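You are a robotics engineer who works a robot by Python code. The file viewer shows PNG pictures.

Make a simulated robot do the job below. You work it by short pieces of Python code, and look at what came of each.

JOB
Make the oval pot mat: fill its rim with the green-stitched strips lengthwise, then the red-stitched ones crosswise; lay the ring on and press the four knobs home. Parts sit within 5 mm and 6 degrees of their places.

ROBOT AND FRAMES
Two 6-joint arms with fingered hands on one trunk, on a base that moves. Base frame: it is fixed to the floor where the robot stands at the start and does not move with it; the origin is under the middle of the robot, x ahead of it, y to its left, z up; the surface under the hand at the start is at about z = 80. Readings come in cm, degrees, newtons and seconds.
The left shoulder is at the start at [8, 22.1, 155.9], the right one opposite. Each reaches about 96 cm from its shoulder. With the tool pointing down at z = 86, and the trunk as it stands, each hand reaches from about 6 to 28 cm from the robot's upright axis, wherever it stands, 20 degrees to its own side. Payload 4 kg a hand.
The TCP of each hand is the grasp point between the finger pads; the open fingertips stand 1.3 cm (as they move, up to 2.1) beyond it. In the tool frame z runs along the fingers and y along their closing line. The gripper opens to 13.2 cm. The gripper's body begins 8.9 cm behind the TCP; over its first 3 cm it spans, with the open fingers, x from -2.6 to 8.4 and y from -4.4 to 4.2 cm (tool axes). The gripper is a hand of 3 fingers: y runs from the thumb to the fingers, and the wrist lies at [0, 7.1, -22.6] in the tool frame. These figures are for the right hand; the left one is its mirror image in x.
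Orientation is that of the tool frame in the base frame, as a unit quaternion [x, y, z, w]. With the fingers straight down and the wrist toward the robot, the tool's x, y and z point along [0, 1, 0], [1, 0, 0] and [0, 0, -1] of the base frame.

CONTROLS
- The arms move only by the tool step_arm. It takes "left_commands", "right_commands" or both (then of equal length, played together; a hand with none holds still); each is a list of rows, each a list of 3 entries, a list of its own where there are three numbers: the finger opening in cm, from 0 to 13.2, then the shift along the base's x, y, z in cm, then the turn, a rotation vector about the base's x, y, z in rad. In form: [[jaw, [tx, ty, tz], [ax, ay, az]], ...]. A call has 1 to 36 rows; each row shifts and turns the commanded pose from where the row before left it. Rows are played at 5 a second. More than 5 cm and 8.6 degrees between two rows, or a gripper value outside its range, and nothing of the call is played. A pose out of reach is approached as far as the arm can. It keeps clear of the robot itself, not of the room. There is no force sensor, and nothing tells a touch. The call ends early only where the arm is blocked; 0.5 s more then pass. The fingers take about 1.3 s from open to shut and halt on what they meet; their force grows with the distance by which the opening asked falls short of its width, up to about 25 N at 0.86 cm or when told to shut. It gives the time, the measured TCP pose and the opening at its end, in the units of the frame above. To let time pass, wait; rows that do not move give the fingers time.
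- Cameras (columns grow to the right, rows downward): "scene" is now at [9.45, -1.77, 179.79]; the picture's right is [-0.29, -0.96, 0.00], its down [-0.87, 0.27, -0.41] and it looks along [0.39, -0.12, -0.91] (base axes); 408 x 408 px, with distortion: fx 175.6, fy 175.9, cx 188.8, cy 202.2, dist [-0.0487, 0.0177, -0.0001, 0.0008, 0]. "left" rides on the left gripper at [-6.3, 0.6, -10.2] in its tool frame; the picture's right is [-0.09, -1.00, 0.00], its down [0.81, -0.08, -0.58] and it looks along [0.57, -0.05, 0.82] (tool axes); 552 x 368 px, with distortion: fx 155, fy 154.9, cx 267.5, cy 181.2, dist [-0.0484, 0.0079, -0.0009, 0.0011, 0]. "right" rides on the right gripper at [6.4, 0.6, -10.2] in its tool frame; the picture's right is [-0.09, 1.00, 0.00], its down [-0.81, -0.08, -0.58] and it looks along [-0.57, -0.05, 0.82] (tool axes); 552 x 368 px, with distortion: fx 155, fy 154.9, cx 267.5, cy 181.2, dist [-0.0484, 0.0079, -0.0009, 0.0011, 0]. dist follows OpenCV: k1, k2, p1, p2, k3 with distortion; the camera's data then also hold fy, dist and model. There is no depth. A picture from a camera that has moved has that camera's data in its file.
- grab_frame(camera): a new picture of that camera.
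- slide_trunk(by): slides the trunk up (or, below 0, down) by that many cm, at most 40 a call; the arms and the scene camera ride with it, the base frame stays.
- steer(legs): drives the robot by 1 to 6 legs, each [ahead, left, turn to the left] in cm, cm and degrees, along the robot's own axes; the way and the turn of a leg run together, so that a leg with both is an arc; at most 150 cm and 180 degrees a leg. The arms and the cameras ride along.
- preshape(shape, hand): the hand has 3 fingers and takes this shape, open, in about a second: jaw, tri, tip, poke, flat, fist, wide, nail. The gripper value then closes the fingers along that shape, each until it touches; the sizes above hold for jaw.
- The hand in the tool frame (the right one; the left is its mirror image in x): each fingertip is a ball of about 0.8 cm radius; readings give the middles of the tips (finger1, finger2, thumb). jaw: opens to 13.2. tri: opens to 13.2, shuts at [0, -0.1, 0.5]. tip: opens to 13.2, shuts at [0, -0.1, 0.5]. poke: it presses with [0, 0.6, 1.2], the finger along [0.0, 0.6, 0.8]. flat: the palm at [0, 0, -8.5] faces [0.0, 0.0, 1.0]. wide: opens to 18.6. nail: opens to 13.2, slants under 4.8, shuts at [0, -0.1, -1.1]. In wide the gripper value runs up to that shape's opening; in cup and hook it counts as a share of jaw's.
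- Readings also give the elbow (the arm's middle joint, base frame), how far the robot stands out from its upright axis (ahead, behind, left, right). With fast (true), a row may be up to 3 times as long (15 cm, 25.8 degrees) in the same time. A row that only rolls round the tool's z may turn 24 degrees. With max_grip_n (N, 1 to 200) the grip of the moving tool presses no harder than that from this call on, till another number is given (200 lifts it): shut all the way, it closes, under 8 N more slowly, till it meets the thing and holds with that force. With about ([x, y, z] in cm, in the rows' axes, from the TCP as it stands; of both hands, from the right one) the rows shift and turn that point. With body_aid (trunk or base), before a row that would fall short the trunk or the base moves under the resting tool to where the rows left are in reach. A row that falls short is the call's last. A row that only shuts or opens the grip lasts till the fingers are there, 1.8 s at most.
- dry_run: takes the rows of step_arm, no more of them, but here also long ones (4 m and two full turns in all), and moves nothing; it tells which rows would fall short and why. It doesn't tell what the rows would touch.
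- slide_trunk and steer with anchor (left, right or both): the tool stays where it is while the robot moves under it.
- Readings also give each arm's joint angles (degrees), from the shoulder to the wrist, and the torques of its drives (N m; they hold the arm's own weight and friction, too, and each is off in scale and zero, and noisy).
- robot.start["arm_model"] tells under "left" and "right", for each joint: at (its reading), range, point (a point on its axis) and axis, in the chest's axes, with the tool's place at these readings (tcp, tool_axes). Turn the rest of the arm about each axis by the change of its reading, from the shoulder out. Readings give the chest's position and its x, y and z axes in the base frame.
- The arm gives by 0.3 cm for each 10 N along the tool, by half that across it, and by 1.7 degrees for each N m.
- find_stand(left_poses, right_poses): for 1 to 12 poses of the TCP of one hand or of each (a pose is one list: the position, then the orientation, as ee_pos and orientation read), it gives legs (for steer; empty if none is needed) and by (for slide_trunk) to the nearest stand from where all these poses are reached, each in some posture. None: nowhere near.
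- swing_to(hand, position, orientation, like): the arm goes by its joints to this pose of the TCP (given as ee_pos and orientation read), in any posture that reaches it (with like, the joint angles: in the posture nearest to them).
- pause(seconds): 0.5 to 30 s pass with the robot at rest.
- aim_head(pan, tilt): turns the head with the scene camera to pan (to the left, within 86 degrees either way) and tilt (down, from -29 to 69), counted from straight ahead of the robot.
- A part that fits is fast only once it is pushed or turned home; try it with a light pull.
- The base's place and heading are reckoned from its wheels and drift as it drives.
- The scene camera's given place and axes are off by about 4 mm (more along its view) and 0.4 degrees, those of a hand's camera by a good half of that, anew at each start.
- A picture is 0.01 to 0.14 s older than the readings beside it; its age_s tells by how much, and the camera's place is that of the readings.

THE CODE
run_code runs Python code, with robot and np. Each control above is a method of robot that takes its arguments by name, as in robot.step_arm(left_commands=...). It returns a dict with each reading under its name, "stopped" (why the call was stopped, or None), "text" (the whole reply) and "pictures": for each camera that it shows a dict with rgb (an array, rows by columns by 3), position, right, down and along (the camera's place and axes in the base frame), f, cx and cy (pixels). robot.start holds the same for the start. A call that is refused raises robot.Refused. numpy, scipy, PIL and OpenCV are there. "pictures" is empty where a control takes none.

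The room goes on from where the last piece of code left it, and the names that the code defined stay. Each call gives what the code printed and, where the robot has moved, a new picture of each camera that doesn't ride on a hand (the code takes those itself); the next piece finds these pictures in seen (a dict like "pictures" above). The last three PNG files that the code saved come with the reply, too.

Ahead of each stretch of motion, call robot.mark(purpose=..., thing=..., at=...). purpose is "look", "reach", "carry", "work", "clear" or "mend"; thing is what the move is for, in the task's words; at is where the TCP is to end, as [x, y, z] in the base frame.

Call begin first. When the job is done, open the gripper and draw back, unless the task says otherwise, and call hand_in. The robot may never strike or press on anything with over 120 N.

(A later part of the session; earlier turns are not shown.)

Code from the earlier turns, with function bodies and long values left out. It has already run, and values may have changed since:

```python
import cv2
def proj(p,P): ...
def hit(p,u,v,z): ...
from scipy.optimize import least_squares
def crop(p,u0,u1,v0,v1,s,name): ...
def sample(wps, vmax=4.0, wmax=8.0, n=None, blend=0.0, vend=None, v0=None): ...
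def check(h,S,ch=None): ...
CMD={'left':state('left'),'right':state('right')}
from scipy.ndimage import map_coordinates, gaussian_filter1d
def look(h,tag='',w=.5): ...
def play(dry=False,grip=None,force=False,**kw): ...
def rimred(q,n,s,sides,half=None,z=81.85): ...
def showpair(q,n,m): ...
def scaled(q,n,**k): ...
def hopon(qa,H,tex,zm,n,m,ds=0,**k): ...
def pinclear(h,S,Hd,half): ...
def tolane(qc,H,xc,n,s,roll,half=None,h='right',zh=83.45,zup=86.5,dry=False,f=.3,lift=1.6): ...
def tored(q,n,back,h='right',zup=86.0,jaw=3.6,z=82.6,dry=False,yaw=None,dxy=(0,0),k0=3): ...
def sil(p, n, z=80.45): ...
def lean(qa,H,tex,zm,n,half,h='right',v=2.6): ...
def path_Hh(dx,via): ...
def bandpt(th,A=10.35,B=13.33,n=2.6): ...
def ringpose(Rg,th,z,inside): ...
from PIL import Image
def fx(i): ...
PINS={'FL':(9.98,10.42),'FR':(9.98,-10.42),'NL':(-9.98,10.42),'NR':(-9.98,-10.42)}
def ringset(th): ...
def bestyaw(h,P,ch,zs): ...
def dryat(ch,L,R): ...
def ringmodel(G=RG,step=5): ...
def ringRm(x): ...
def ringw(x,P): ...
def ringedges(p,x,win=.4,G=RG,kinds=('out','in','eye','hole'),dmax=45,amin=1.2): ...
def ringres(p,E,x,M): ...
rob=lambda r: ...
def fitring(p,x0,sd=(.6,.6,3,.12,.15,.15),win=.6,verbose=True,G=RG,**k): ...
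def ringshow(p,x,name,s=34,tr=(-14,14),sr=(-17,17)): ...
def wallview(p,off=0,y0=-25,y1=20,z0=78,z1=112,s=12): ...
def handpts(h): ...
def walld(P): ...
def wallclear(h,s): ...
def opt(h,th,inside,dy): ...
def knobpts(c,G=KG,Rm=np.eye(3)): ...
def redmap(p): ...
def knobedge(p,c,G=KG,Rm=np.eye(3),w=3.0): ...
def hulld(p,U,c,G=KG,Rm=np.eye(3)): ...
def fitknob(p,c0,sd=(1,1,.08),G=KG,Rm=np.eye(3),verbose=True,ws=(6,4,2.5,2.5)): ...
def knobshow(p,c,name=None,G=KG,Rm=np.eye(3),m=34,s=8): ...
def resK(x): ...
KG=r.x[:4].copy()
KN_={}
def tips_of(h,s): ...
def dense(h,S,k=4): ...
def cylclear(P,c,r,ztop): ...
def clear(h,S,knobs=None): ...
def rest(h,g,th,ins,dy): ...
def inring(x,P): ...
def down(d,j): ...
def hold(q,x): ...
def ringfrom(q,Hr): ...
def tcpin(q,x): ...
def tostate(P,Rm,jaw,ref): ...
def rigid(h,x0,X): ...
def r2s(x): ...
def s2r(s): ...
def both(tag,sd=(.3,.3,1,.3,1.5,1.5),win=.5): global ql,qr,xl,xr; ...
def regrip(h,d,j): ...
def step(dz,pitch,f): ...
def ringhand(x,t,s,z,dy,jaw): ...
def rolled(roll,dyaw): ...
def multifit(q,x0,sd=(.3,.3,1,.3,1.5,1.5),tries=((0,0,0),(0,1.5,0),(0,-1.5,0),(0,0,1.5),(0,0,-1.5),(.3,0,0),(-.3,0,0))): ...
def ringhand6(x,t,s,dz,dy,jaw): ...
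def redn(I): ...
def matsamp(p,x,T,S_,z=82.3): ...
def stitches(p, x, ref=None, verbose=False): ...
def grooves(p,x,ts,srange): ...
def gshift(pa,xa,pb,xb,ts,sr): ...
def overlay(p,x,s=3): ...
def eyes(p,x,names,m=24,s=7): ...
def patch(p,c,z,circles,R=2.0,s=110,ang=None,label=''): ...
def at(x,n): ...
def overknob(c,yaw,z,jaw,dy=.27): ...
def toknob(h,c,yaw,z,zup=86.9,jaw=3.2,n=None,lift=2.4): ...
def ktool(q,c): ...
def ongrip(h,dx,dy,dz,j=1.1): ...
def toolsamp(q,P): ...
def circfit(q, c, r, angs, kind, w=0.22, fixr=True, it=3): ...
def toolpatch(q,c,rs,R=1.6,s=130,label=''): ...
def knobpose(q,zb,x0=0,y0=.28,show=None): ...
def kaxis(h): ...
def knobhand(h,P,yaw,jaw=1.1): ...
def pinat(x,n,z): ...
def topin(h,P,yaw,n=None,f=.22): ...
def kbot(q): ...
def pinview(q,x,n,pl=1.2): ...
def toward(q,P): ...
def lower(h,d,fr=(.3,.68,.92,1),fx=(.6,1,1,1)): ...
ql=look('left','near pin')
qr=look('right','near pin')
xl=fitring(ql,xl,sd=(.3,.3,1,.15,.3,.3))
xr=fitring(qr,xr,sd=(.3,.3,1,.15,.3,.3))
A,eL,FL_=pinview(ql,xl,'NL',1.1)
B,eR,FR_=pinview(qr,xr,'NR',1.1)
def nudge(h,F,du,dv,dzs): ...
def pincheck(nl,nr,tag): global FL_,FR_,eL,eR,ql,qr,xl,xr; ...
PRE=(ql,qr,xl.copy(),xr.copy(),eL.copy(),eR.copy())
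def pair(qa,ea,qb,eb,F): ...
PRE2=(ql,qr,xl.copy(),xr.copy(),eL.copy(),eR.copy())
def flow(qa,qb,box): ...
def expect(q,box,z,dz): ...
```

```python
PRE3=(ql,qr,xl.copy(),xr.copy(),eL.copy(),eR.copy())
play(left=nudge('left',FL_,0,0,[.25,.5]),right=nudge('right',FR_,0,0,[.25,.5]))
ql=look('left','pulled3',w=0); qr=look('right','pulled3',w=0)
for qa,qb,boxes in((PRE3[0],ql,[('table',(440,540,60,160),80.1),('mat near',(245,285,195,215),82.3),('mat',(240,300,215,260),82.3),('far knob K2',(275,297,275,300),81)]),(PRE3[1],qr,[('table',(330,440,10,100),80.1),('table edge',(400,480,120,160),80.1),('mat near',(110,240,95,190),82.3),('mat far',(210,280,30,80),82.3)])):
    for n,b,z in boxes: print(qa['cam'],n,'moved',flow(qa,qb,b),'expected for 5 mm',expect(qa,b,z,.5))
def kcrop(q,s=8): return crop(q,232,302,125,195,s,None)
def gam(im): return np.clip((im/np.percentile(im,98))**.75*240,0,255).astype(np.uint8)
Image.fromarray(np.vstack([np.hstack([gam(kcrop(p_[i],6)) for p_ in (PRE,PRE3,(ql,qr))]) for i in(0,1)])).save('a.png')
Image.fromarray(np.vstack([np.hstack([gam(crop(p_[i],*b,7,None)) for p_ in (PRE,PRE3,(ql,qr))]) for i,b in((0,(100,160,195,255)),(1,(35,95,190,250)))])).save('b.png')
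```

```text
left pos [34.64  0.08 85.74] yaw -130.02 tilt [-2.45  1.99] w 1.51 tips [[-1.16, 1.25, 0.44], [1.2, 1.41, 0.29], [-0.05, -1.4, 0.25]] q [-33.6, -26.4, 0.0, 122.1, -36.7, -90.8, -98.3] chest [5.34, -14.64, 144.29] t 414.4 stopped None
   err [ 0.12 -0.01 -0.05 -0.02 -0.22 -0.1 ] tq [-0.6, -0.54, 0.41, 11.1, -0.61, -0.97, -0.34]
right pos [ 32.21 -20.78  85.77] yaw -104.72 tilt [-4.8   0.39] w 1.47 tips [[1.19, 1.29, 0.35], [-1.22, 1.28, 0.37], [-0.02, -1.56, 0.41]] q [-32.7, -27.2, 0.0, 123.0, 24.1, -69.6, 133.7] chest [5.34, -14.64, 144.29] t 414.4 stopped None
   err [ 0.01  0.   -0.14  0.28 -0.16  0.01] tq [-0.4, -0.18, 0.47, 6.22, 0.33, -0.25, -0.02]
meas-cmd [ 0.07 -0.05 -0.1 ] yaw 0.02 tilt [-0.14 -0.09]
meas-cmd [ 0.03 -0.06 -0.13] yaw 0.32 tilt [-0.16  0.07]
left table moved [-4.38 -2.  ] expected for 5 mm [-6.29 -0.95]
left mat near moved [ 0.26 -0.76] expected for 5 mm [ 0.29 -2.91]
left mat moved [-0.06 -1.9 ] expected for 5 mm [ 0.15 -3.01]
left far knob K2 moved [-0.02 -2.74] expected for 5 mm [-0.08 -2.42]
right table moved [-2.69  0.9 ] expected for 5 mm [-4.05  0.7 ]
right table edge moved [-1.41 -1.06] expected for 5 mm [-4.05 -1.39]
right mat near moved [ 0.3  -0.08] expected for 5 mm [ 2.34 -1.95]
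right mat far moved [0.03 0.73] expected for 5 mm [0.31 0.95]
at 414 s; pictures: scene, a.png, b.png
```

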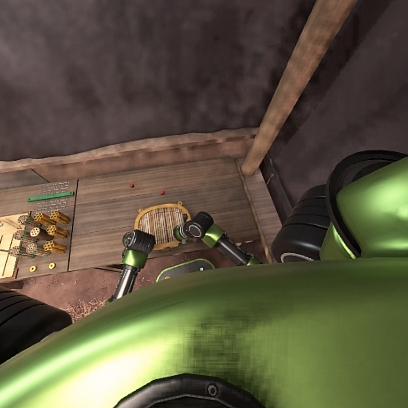

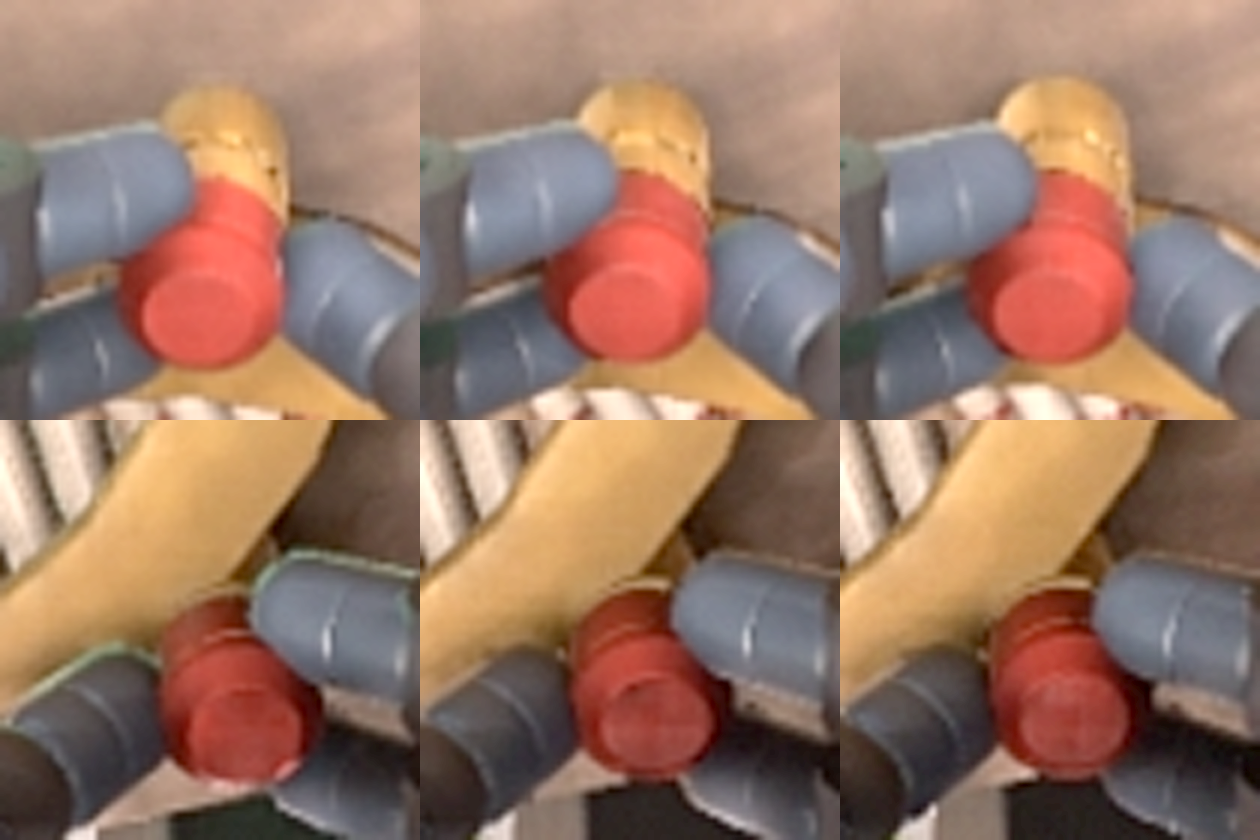

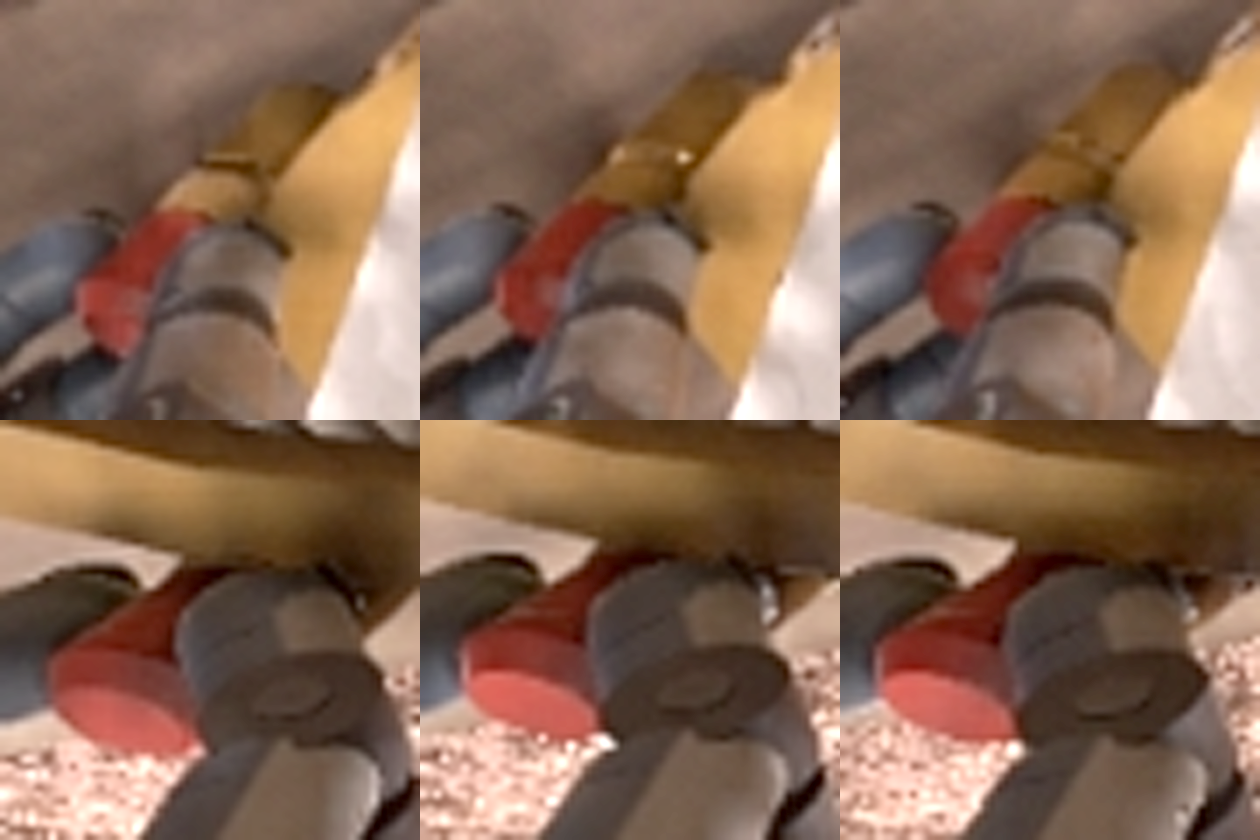

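```python
L=nudge('left',FL_,0,0,[-.35,-.75,-1.0,-1.0]); R_=nudge('right',FR_,0,0,[-.35,-.75,-1.0,-1.0]); L[-1,6]=R_[-1,6]=3.2
robot.mark(purpose='clear',thing='knobs',at=[float(v) for v in R_[-1][:3]])
play(left=L,right=R_)
ql=look('left','knob let go',w=0); qr=look('right','knob let go',w=0)
xl=fitring(ql,PRE2[2],sd=(.3,.3,1,.15,.3,.3)); xr=fitring(qr,PRE2[3],sd=(.3,.3,1,.15,.3,.3)); KDONE={}
for q_,x_,n in((ql,xl,'NL'),(qr,xr,'NR')):
    e=ringw(x_,np.array([*PINS[n],0.])); print(n,e.round(2)); KDONE[n]=e
Image.fromarray(np.hstack([gam(kcrop(ql,9)),gam(kcrop(qr,9))])).save('a.png')
Image.fromarray(np.hstack([gam(crop(ql,100,160,195,255,10,None)),gam(crop(qr,35,95,190,250,10,None))])).save('b.png')
print(fitknob(ql,KN_['K2'],G=KG))
SL=toknob('left',KN_['K2'],-135,81.85,zup=87.3,lift=2.7); n=len(SL)-1; SR=toknob('right',KN_['K4'],-105,81.8,zup=87.3,lift=2.7,n=n)
obst=dict(KDONE,K2=KN_['K2'],K4=KN_['K4']); print(n); clear('left',SL,obst); clear('right',SR,obst); play(dry=True,left=SL,right=SR); print(SL[:4].round(2))
```

```text
left pos [34.38  0.13 84.76] yaw -130.02 tilt [-2.41  2.1 ] w 3.31 tips [[-1.18, 2.44, 0.47], [1.21, 2.48, 0.54], [0.06, -2.49, 0.44]] q [-33.5, -26.4, 0.0, 120.6, -36.6, -89.7, -97.6] chest [5.15, -14.63, 144.31] t 416.6 stopped None
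   err [-0.14  0.04 -0.03 -0.02 -0.18  0.01] tq [-0.56, 0.62, 0.79, 8.85, -0.61, 0.13, -0.05]
right pos [ 32.03 -20.92  84.94] yaw -104.61 tilt [-4.8   0.38] w 3.39 tips [[1.22, 2.34, 0.42], [-1.22, 2.37, 0.48], [0.04, -2.65, 0.43]] q [-32.6, -27.2, 0.0, 121.6, 24.4, -68.4, 132.9] chest [5.15, -14.63, 144.31] t 416.6 stopped None
   err [-0.17 -0.14  0.03  0.39 -0.16  0.01] tq [-0.94, -0.09, 0.75, 4.91, 0.19, 0.3, -0.14]
meas-cmd [-0.15 -0.01  0.02] yaw 0.02 tilt [-0.13 -0.03]
meas-cmd [-0.08 -0.16  0.06] yaw 0.39 tilt [-0.16  0.02]
ring [ 42.92 -11.49  -6.33  83.41  -0.23  -0.32] n 55 sd [0.1  0.04 0.42 0.07 0.2  0.22] mad 0.17
ring [ 43.07 -11.72  -5.75  83.22   0.46  -0.54] n 37 sd [0.05 0.03 0.5  0.07 0.25 0.29] mad 0.31
NL [34.15 -0.04 83.32]
NR [ 32.09 -21.09  83.04]
knob not seen
None
14
left wall 2.1 knobs {'NL': np.float64(0.2), 'NR': np.float64(14.5), 'K2': np.float64(0.5), 'K4': np.float64(10.8)} pins 1.1
right wall 6.0 knobs {'NL': np.float64(13.3), 'NR': np.float64(0.5), 'K2': np.float64(11.0), 'K4': np.float64(0.5)} pins 1.3
left margin 23 elbow min 46 q5 -92..-61 q6 -118..-100 maxstep 11
right margin 23 elbow min 65 q5 -79..-67 q6 113..133 maxstep 8
every row is in reach
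left fingertips at the last pose, as now bent (base frame): [[70.0, -0.5, 81.3], [71.7, -2.2, 81.3], [74.3, 2.1, 81.4]]
right fingertips at the last pose, as now bent (base frame): [[63.5, -17.9, 81.3], [61.2, -17.3, 81.2], [63.6, -12.7, 81.4]]
[[  34.52    0.09   86.31 -130.     -2.23    2.09    3.2 ]
 [  37.18    0.11   87.49 -130.35   -2.07    1.94    3.2 ]
 [  40.55    0.12   87.49 -130.79   -1.88    1.76    3.2 ]
 [  43.92    0.14   87.47 -131.23   -1.68    1.57    3.2 ]]
at 417 s; pictures: scene, a.png, b.png
```

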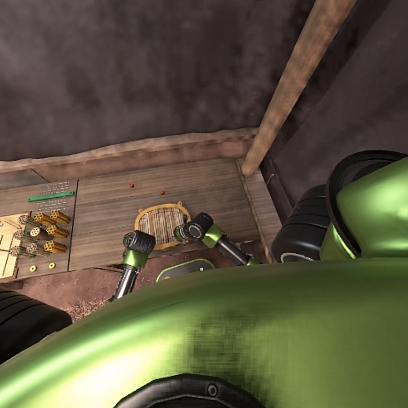

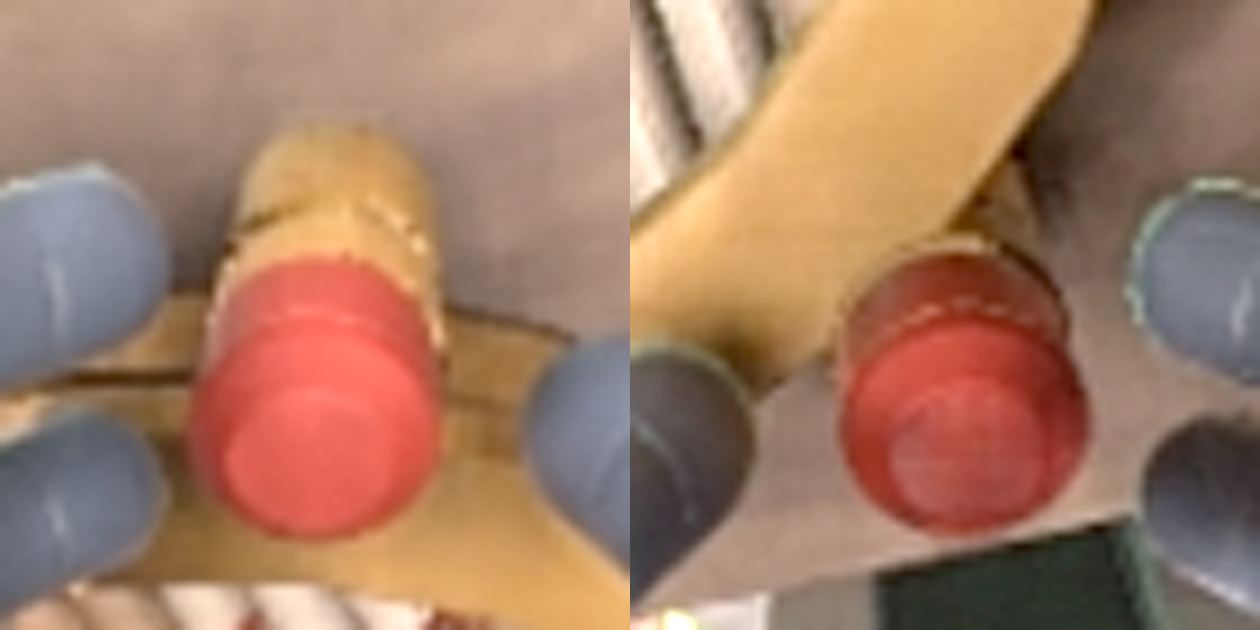

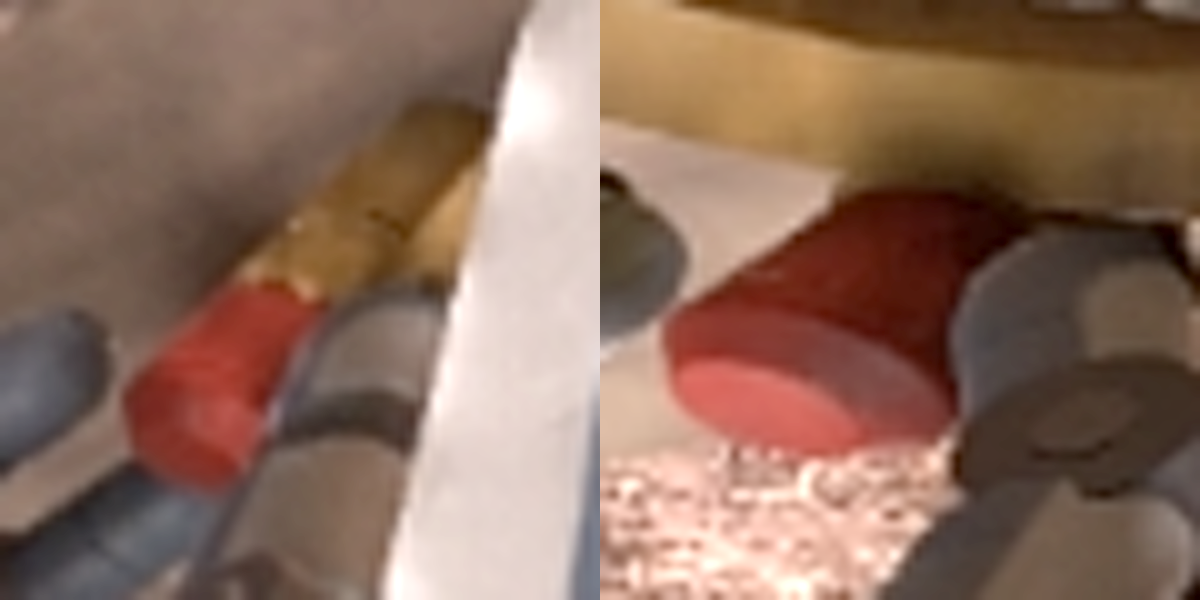

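```python
def toknob2(h,c,yaw,z,zup=87.5,jaw=3.2,n=None):
    a=CMD[h].copy(); g=overknob(c,yaw,z,jaw); r1=a.copy(); r1[2]+=.9; r2=a.copy(); r2[2]+=2.2
    w1=a+(g-a)*.06; w1[2]=zup; w2=a+(g-a)*.72; w2[2]=zup-.4; w2[4:6]=0; w3=g.copy(); w3[2]=84.4; g1=g.copy(); g1[2]+=.7
    S=np.vstack([r1,r2,sample([r2,w1,w2,w3,g1],vmax=3.7,blend=1.3,n=n),g]); S[:,6]=jaw; return S
SL=toknob2('left',KN_['K2'],-132,81.85); n=len(SL)-3; SR=toknob2('right',KN_['K4'],-105,81.8,n=n); print(len(SL)); clear('left',SL,obst); clear('right',SR,obst); assert check('left',SL) and check('right',SR)
robot.mark(purpose='reach',thing='knobs',at=[float(v) for v in SR[-1][:3]])
play(left=SL,right=SR)
ql=look('left','knob'); qr=look('right','knob')
cl=fitknob(ql,KN_['K2'],G=KG,sd=(.5,.5,.05)); cr=fitknob(qr,KN_['K4'],G=KG,sd=(.5,.5,.05)); print(ktool(ql,cl).round(2),ktool(qr,cr).round(2),ql['meas'].round(2),qr['meas'].round(2))
sh=[]; kl=knobpose(ql,ql['meas'][2]-80.1,*ktool(ql,cl)[:2],sh); kr=knobpose(qr,qr['meas'][2]-80.05,*ktool(qr,cr)[:2],sh); Image.fromarray(np.vstack(sh)).save('a.png')
Image.fromarray(np.vstack([cv2.resize(q_['rgb'],None,fx=2,fy=2,interpolation=cv2.INTER_CUBIC) for q_ in (ql,qr)])).save('b.png')
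```

```text
16
left wall 2.2 knobs {'NL': np.float64(0.4), 'NR': np.float64(14.5), 'K2': np.float64(0.5), 'K4': np.float64(10.8)} pins 1.1
right wall 6.0 knobs {'NL': np.float64(13.2), 'NR': np.float64(0.5), 'K2': np.float64(11.0), 'K4': np.float64(0.5)} pins 1.3
left margin 23 elbow min 44 q5 -92..-62 q6 -115..-99 maxstep 11
right margin 22 elbow min 65 q5 -79..-67 q6 113..134 maxstep 8
left pos [72.61  0.52 81.78] yaw -131.84 tilt [0.04 0.11] w 3.35 tips [[-1.18, 2.44, 0.47], [1.21, 2.48, 0.54], [0.06, -2.49, 0.44]] q [-12.4, 31.3, 0.0, 48.9, -38.7, -63.9, -106.6] chest [5.54, -14.55, 144.24] t 421.3 stopped None
   err [ 0.05  0.23 -0.07  0.16  0.04  0.11] tq [0.12, 14.57, 1.02, 9.39, -0.52, 0.06, -0.2]
right pos [ 62.85 -15.24  81.75] yaw -104.82 tilt [-0.34  0.04] w 3.14 tips [[1.22, 2.34, 0.42], [-1.22, 2.37, 0.48], [0.04, -2.52, 0.4]] q [-17.4, 19.4, 0.0, 67.4, 35.8, -67.5, 113.6] chest [5.54, -14.55, 144.24] t 421.3 stopped None
   err [-0.1   0.05 -0.05  0.18 -0.34  0.04] tq [-0.93, 11.18, 0.53, 5.66, 0.38, 0.25, -0.21]
meas-cmd [-0.07  0.14 -0.05] yaw 0.18 tilt [-0.01  0.06]
meas-cmd [-0.05 -0.05 -0.05] yaw 0.26 tilt [-0.32  0.03]
knob [72.41  0.09 80.09] n 48 sd [0.02 0.02 0.04] px 0.14
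knob [ 62.86 -15.58  80.17] n 47 sd [0.02 0.01 0.04] px 0.25
[0.09 0.28 1.73] [0.   0.27 1.61] [72.49  0.43 81.8 ] [ 62.9  -15.34  81.75]
left top [ 0.18  0.25 -0.14] 0.72 34 shoulder [0.06 0.3  0.22] 18 bottom [0.07 0.3  1.7 ] 27 top leans to x,y [ 3.6 -1.5]
right top [-0.01  0.3  -0.14] 0.67 35 shoulder [-0.    0.26  0.22] 18 bottom [0.03 0.27 1.7 ] 27 top leans to x,y [-1.4  1. ]
at 421 s; pictures: scene, a.png, b.png
```

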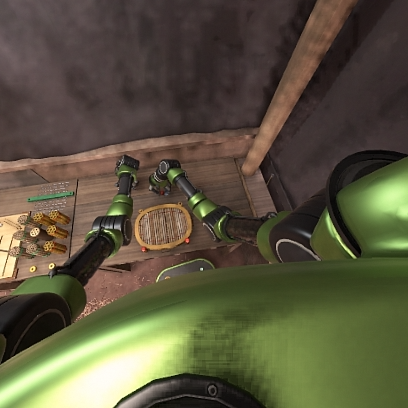

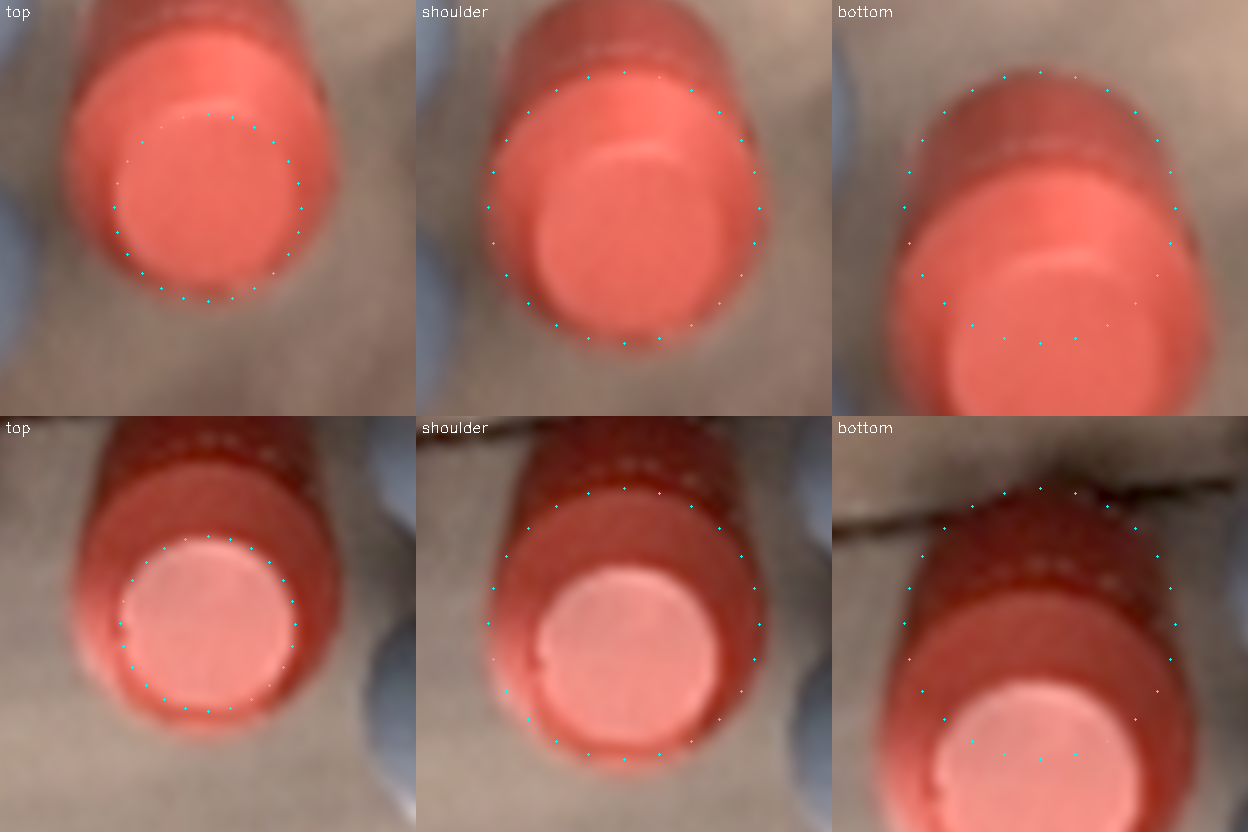

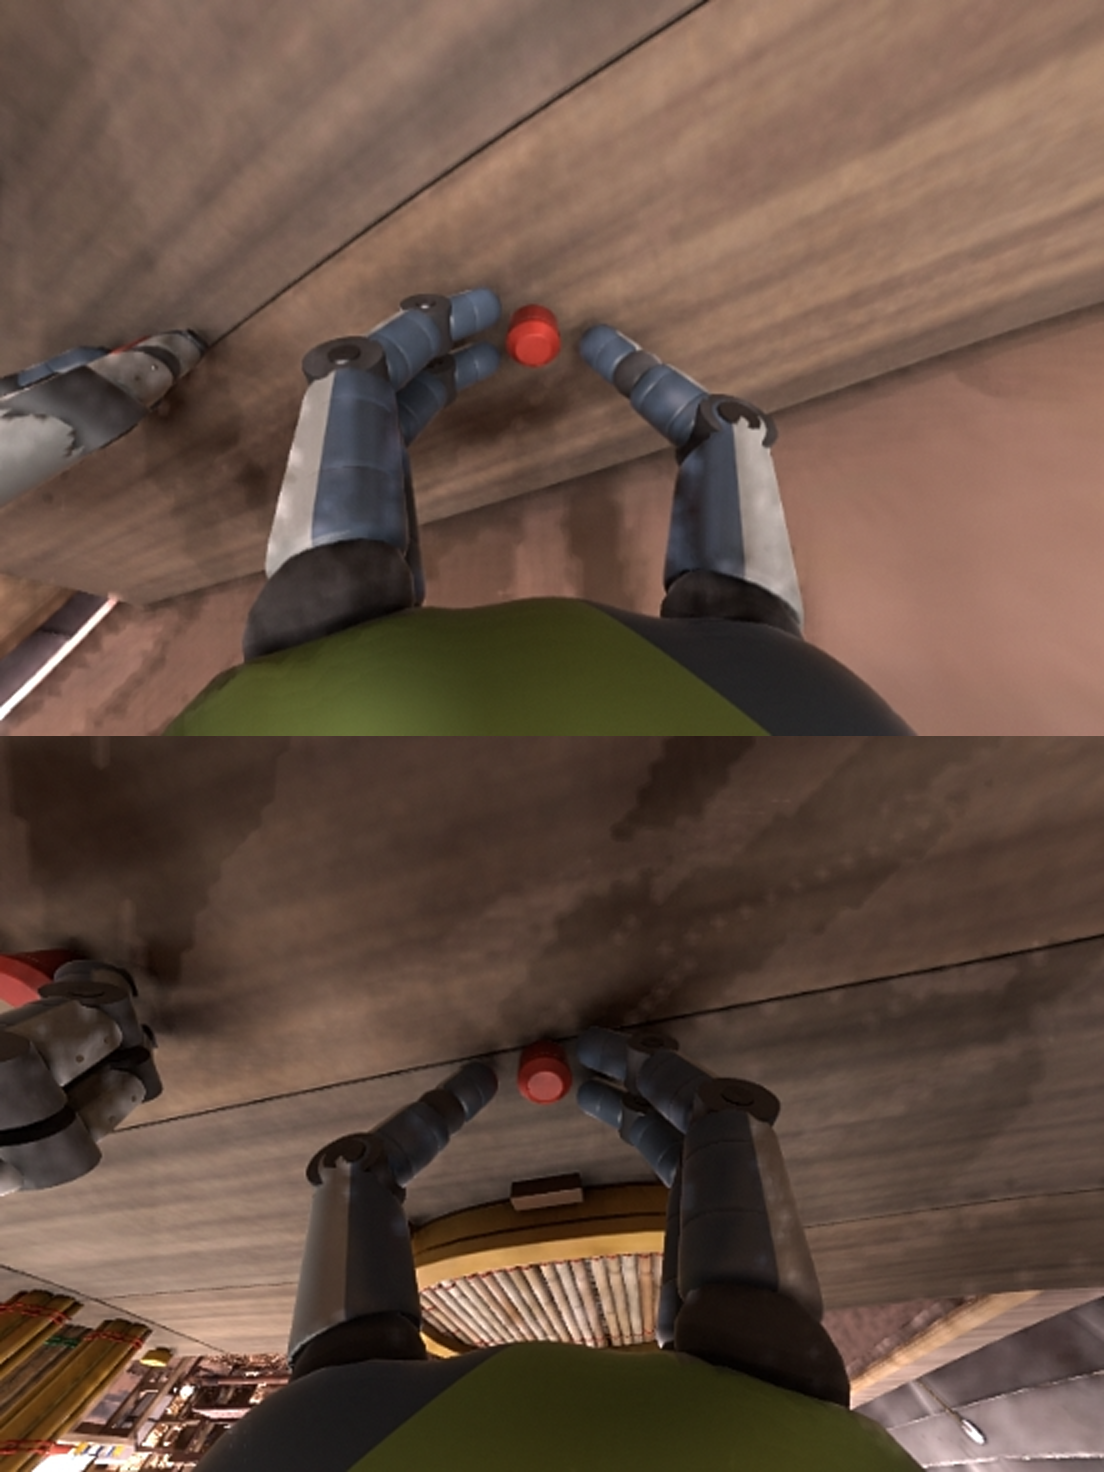

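```python
play(left=ongrip('left',.07,0,-.13),right=ongrip('right',0,0,-.11))
ql=look('left','knob held'); qr=look('right','knob held'); print(ql['meas'].round(2),qr['meas'].round(2))
sh=[]; KPL=knobpose(ql,1.57,0,.3,sh); KPR=knobpose(qr,1.57,0,.28,sh); Image.fromarray(np.vstack(sh)).save('b.png')
```

```text
left pos [72.53  0.3  81.75] yaw -131.84 tilt [0.04 0.11] w 1.67 tips [[-1.21, 1.04, 0.43], [1.27, 1.61, 0.47], [0.02, -1.3, 0.24]] q [-12.5, 31.4, 0.0, 48.5, -38.8, -63.7, -106.4] chest [5.55, -14.55, 144.24] t 423.0 stopped None
   err [-0.08  0.06  0.03  0.16  0.04  0.11] tq [0.29, 14.79, 0.57, 9.05, -0.66, 0.15, -0.08]
right pos [ 62.85 -15.24  81.75] yaw -104.82 tilt [-0.34  0.04] w 1.44 tips [[1.26, 1.49, 0.51], [-1.2, 1.38, 0.46], [-0.01, -1.38, 0.28]] q [-17.4, 19.4, 0.0, 67.4, 35.8, -67.5, 113.6] chest [5.55, -14.55, 144.24] t 423.0 stopped None
   err [-0.1   0.05  0.06  0.18 -0.34  0.04] tq [-1.03, 11.56, 0.58, 5.11, 0.34, 0.17, -0.19]
meas-cmd [-0.11  0.03  0.03] yaw 0.26 tilt [0.03 0.07]
meas-cmd [-0.05 -0.05  0.06] yaw 0.26 tilt [-0.32  0.04]
[72.5   0.27 81.75] [ 62.9  -15.34  81.75]
left top [ 0.07  0.41 -0.27] 0.7 28 shoulder [0.07 0.37 0.09] 10 bottom [0.05 0.25 1.57] 15 top leans to x,y [0.8 4.9]
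right top [ 0.05  0.29 -0.27] 0.68 34 shoulder [0.06 0.28 0.09] 15 bottom [0.08 0.26 1.57] 20 top leans to x,y [-0.9  1. ]
at 423 s; pictures: scene, b.png
```

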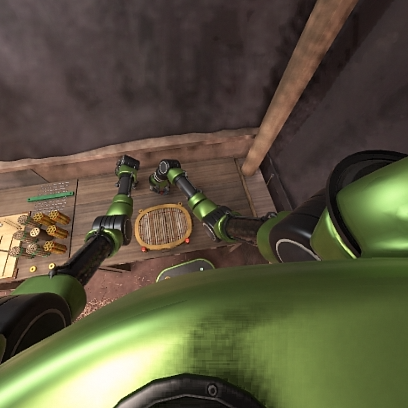

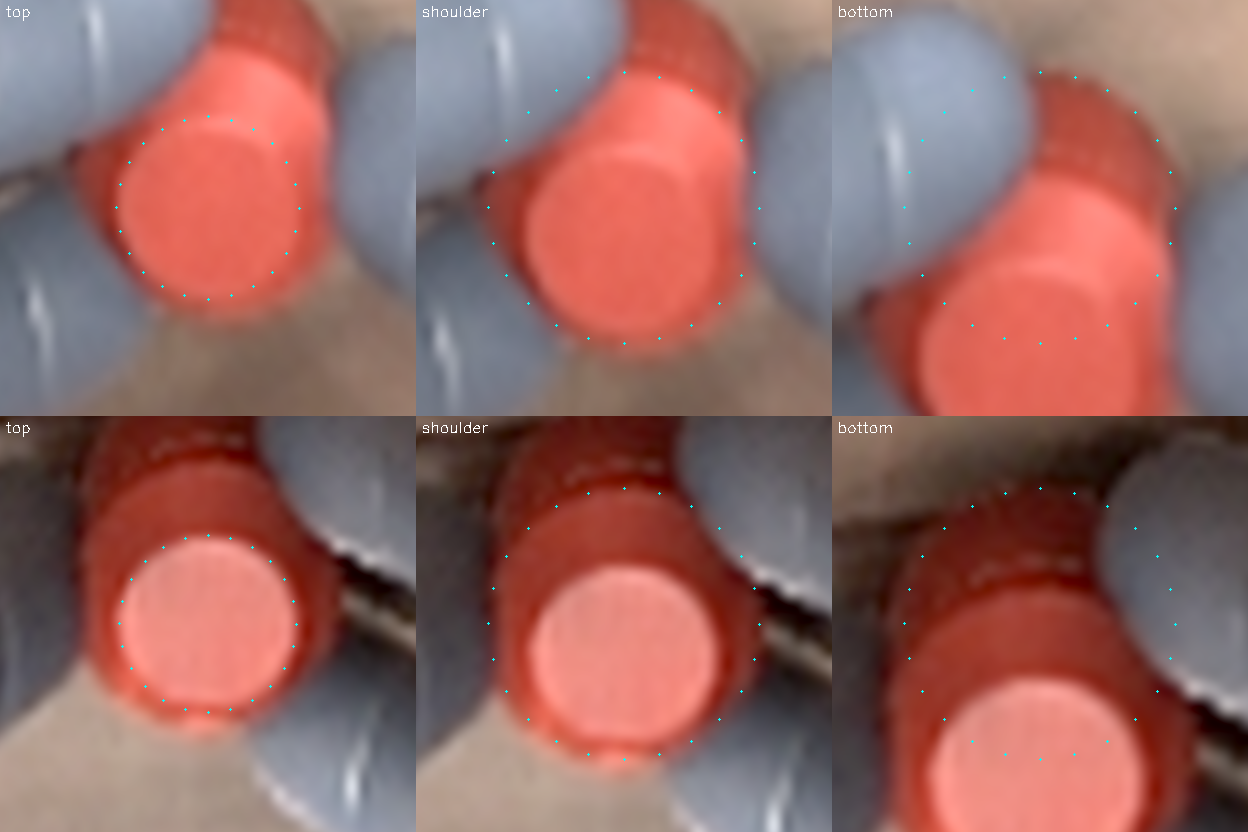

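```python
HK={'left':(np.array([.05,.24,1.57]),(.3,4.0)),'right':(np.array([.01,.21,1.66]),(0,2.3))}
RIM=np.array([43.08,-11.6,-5.9]); PL,PR=pinat(RIM,'FL',87.4),pinat(RIM,'FR',87.3)
SL=topin('left',PL,-132,f=.35); SR=topin('right',PR,-105,n=len(SL),f=.35); print(len(SL)); clear('left',SL,KDONE); clear('right',SR,KDONE); assert check('left',SL) and check('right',SR)
robot.mark(purpose='carry',thing='knobs',at=[float(v) for v in SR[-1][:3]])
play(left=SL,right=SR)
ql=look('left','over pin'); qr=look('right','over pin')
xl=fitring(ql,np.r_[RIM,83.3,0,0],sd=(.3,.3,1,.15,.3,.3)); xr=fitring(qr,np.r_[RIM,83.2,0,0],sd=(.3,.3,1,.15,.3,.3))
Image.fromarray(np.vstack([cv2.resize(q_['rgb'],None,fx=2,fy=2,interpolation=cv2.INTER_CUBIC) for q_ in (ql,qr)])).save('c.png')
def heldview():
    sh=[]
    for q_ in (ql,qr):
        b=HK[q_['cam']][0]; t=b+KG[3]*kaxis(q_['cam']); sh.append(np.hstack([toolpatch(q_,t,[.69],label='top'),toolpatch(q_,b,[KG[0]],label='bottom')]))
    Image.fromarray(np.vstack(sh)).save('b.png')
heldview(); A,eL,FL_=pinview(ql,xl,'FL',1.1); B,eR,FR_=pinview(qr,xr,'FR',1.1); Image.fromarray(np.vstack([A,B])).save('a.png')
```

```text
8
left wall 2.3 knobs {'NL': np.float64(16.2), 'NR': np.float64(23.8)} pins 3.3
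right wall 6.1 knobs {'NL': np.float64(25.1), 'NR': np.float64(16.9)} pins 3.3
left margin 26 elbow min 50 q5 -89..-65 q6 -118..-108 maxstep 13
right margin 29 elbow min 69 q5 -86..-69 q6 114..121 maxstep 7
left pos [54.35 -2.   88.84] yaw -132.09 tilt [-3.09  2.17] w 1.57 tips [[-1.21, 1.04, 0.43], [1.18, 1.45, 0.53], [-0.01, -1.33, 0.24]] q [-19.6, 2.4, 0.0, 102.3, -33.0, -89.0, -116.2] chest [5.27, -14.72, 144.27] t 425.2 stopped None
   err [ 0.08 -0.04 -0.11 -0.09  0.08 -0.28] tq [-0.57, 7.4, 0.75, 9.67, -0.54, 0.12, -0.2]
right pos [ 52.06 -22.73  88.95] yaw -104.70 tilt [-2.13  0.51] w 1.4 tips [[1.26, 1.49, 0.51], [-1.2, 1.38, 0.46], [-0.01, -1.48, 0.41]] q [-12.5, 0.5, 0.0, 104.3, 33.1, -86.0, 120.2] chest [5.27, -14.72, 144.27] t 425.2 stopped None
   err [ 0.06 -0.01 -0.    0.3   0.09 -0.09] tq [-0.87, 6.79, 0.49, 5.65, 0.24, 0.22, -0.16]
meas-cmd [-0.03 -0.05 -0.1 ] yaw -0.06 tilt [ 0.08 -0.3 ]
meas-cmd [ 0.1  -0.02  0.01] yaw 0.28 tilt [ 0.08 -0.02]
ring [ 43.16 -11.52  -6.05  83.34  -0.31  -0.14] n 75 sd [0.03 0.03 0.18 0.04 0.18 0.2 ] mad 0.21
ring [ 43.3  -11.61  -5.75  83.25  -0.12  -0.11] n 94 sd [0.03 0.04 0.3  0.03 0.19 0.13] mad 0.29
left FL knob bottom [54.07 -2.29 87.35] eyelet by ring fit [54.18 -2.21 83.31] eyelet - knob: toward camera -0.03 left -0.13 gap to tip 2.94 knob tilt [-0.3 -0.1]
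right FR knob bottom [ 51.99 -23.    87.3 ] eyelet by ring fit [ 52.19 -22.98  83.29] eyelet - knob: toward camera 0.19 left 0.07 gap to tip 2.92 knob tilt [-0.  -0.1]
at 425 s; pictures: scene, c.png, b.png, a.png
```

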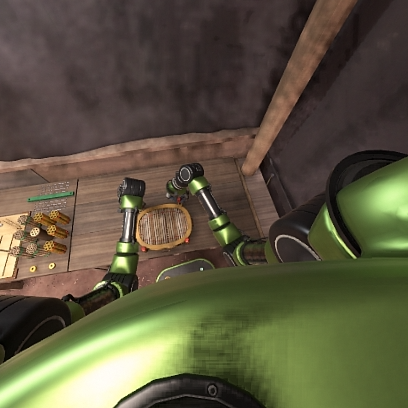

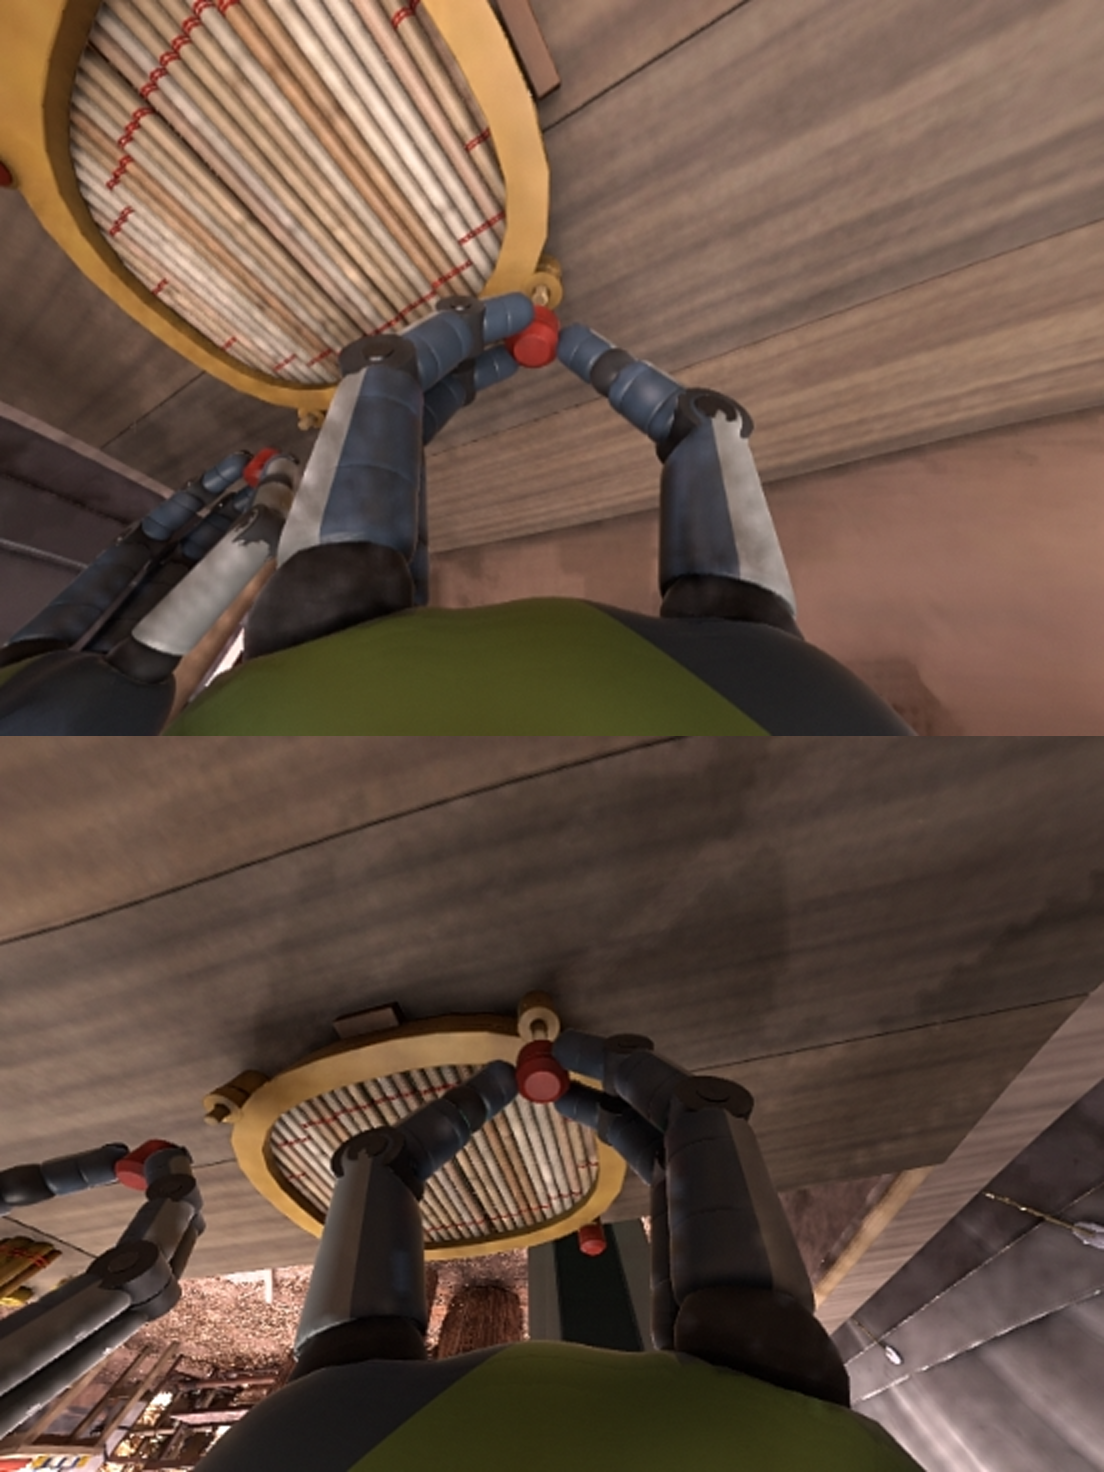

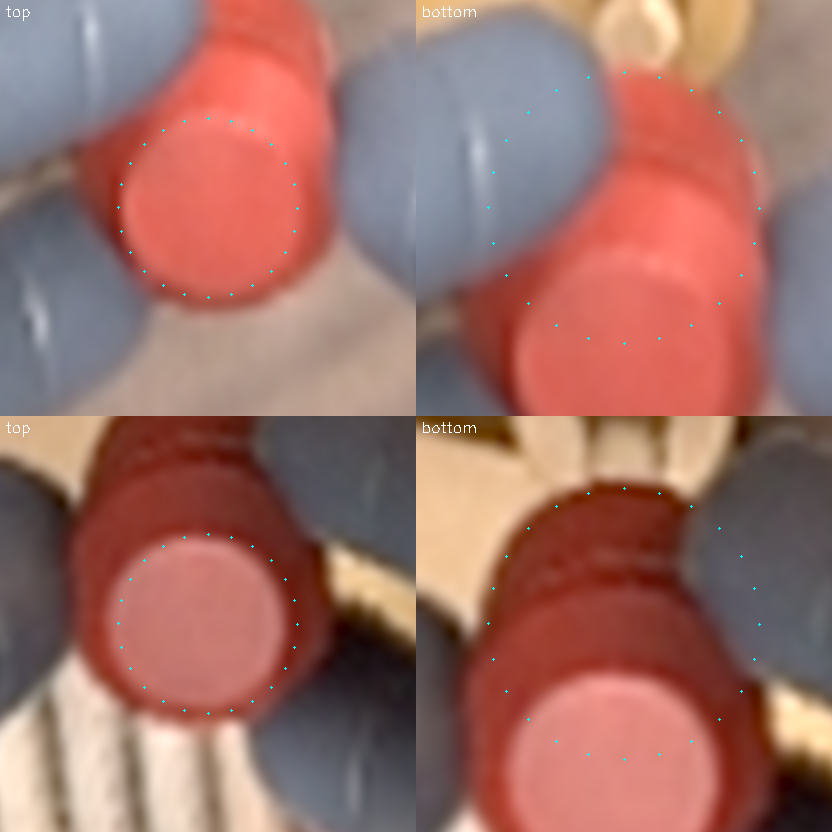

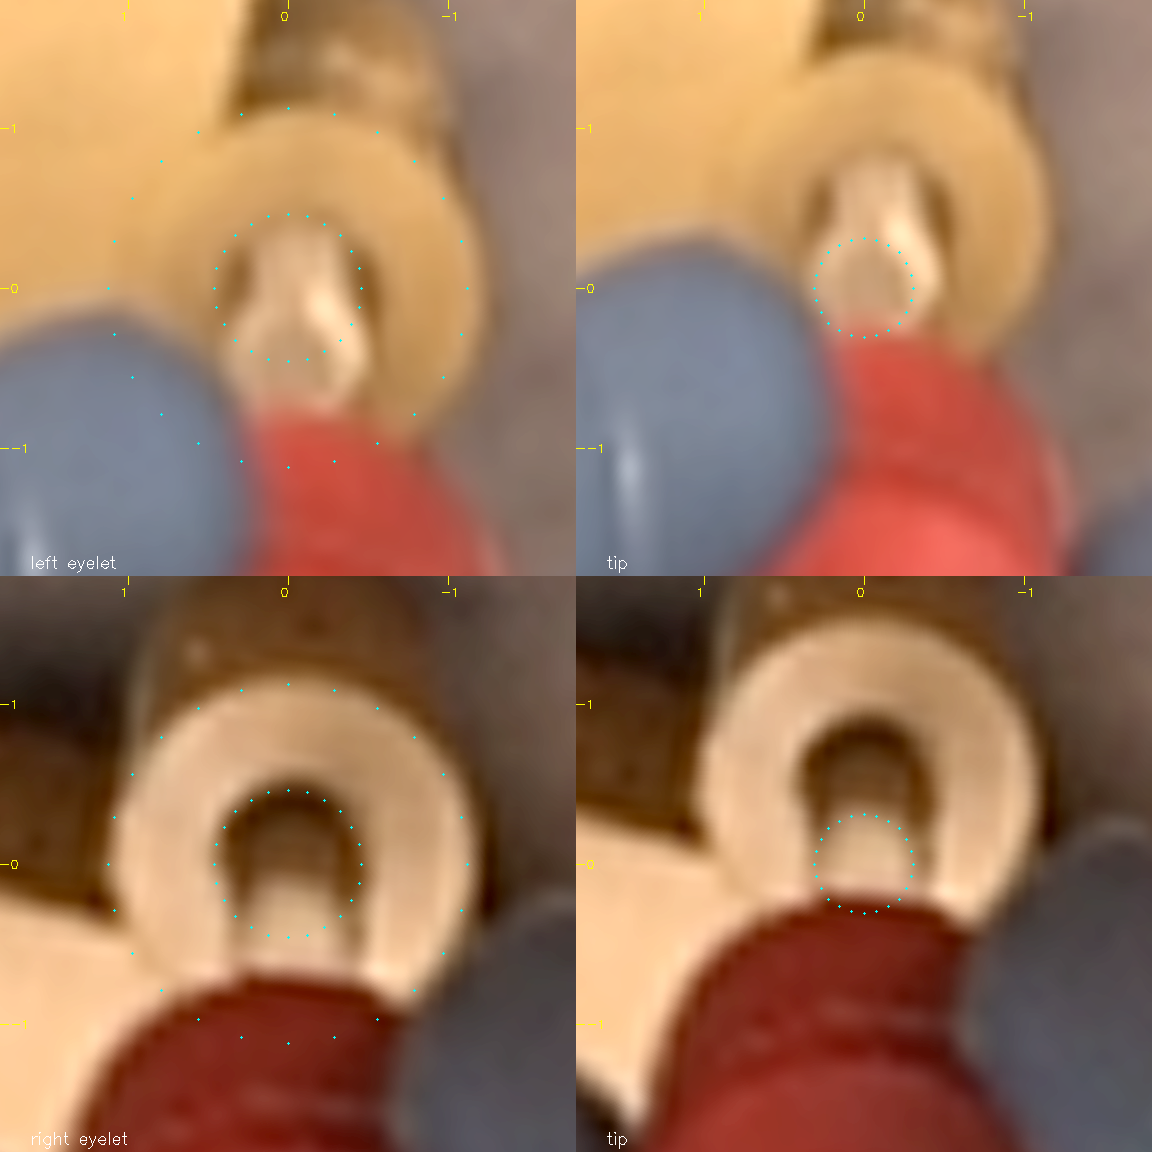

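```python
pinL=kbot(ql)+.02*FL_[0]-.06*FL_[1]; pinR=kbot(qr)+0*FR_[0]-.02*FR_[1]; offL=(pinL-eL)*[1,1,0]; offR=(pinR-eR)*[1,1,0]; print(offL.round(2),offR.round(2))
HK={'left':(np.array([.03,.22,1.57]),(.6,4.0)),'right':(np.array([.04,.16,1.66]),(-.7,1.5))}
pinL[2]=eL[2]+1.4; pinR[2]=eR[2]+1.35
L,R_=lower('left',toward(ql,pinL)),lower('right',toward(qr,pinR))
robot.mark(purpose='carry',thing='knobs',at=[float(v) for v in R_[-1][:3]])
play(left=L,right=R_)
ql=look('left','near pin'); qr=look('right','near pin')
xl=fitring(ql,xl,sd=(.3,.3,1,.15,.3,.3)); xr=fitring(qr,xr,sd=(.3,.3,1,.15,.3,.3))
heldview(); A,eL,FL_=pinview(ql,xl,'FL',1.1); B,eR,FR_=pinview(qr,xr,'FR',1.1); Image.fromarray(np.hstack([A[:,:576],B[:,:576]])).save('a.png')
```

```text
[-0.08 -0.02  0.  ] [-0.2  -0.04  0.  ]
left pos [54.2  -1.91 86.48] yaw -132.13 tilt [-3.55  2.6 ] w 1.57 tips [[-1.21, 1.04, 0.43], [1.18, 1.45, 0.53], [-0.01, -1.33, 0.24]] q [-19.1, 1.9, 0.0, 98.7, -32.5, -85.4, -114.4] chest [5.26, -14.72, 144.27] t 426.4 stopped None
   err [-0.1   0.02  0.17 -0.13 -0.18  0.09] tq [-0.18, 8.1, 1.42, 9.52, -0.61, 0.37, -0.18]
right pos [ 52.04 -22.87  86.33] yaw -104.82 tilt [-1.49  1.  ] w 1.4 tips [[1.26, 1.49, 0.51], [-1.2, 1.38, 0.46], [-0.01, -1.48, 0.41]] q [-12.0, 0.1, 0.0, 100.2, 34.2, -82.7, 117.6] chest [5.26, -14.72, 144.27] t 426.4 stopped None
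   err [ 0.08 -0.07  0.04  0.18  0.12  0.07] tq [-0.28, 6.53, -0.2, 4.96, 0.41, 0.22, -0.27]
meas-cmd [-0.08  0.04  0.08] yaw -0.1 tilt [-0.19  0.04]
meas-cmd [ 0.07 -0.05  0.04] yaw 0.25 tilt [0.08 0.14]
ring [ 43.24 -11.57  -5.86  83.28  -0.41   0.03] n 39 sd [0.05 0.04 0.41 0.06 0.23 0.23] mad 0.20
ring [ 43.32 -11.63  -6.44  83.27   0.    -0.05] n 91 sd [0.03 0.03 0.44 0.03 0.17 0.14] mad 0.34
left FL knob bottom [54.06 -2.19 84.8 ] eyelet by ring fit [54.23 -2.22 83.2 ] eyelet - knob: toward camera -0.15 left -0.09 gap to tip 0.50 knob tilt [0.3 0.2]
right FR knob bottom [ 51.96 -23.03  84.65] eyelet by ring fit [ 52.07 -23.1   83.28] eyelet - knob: toward camera 0.12 left -0.04 gap to tip 0.27 knob tilt [0.  0.3]
at 426 s; pictures: scene, b.png, a.png
```

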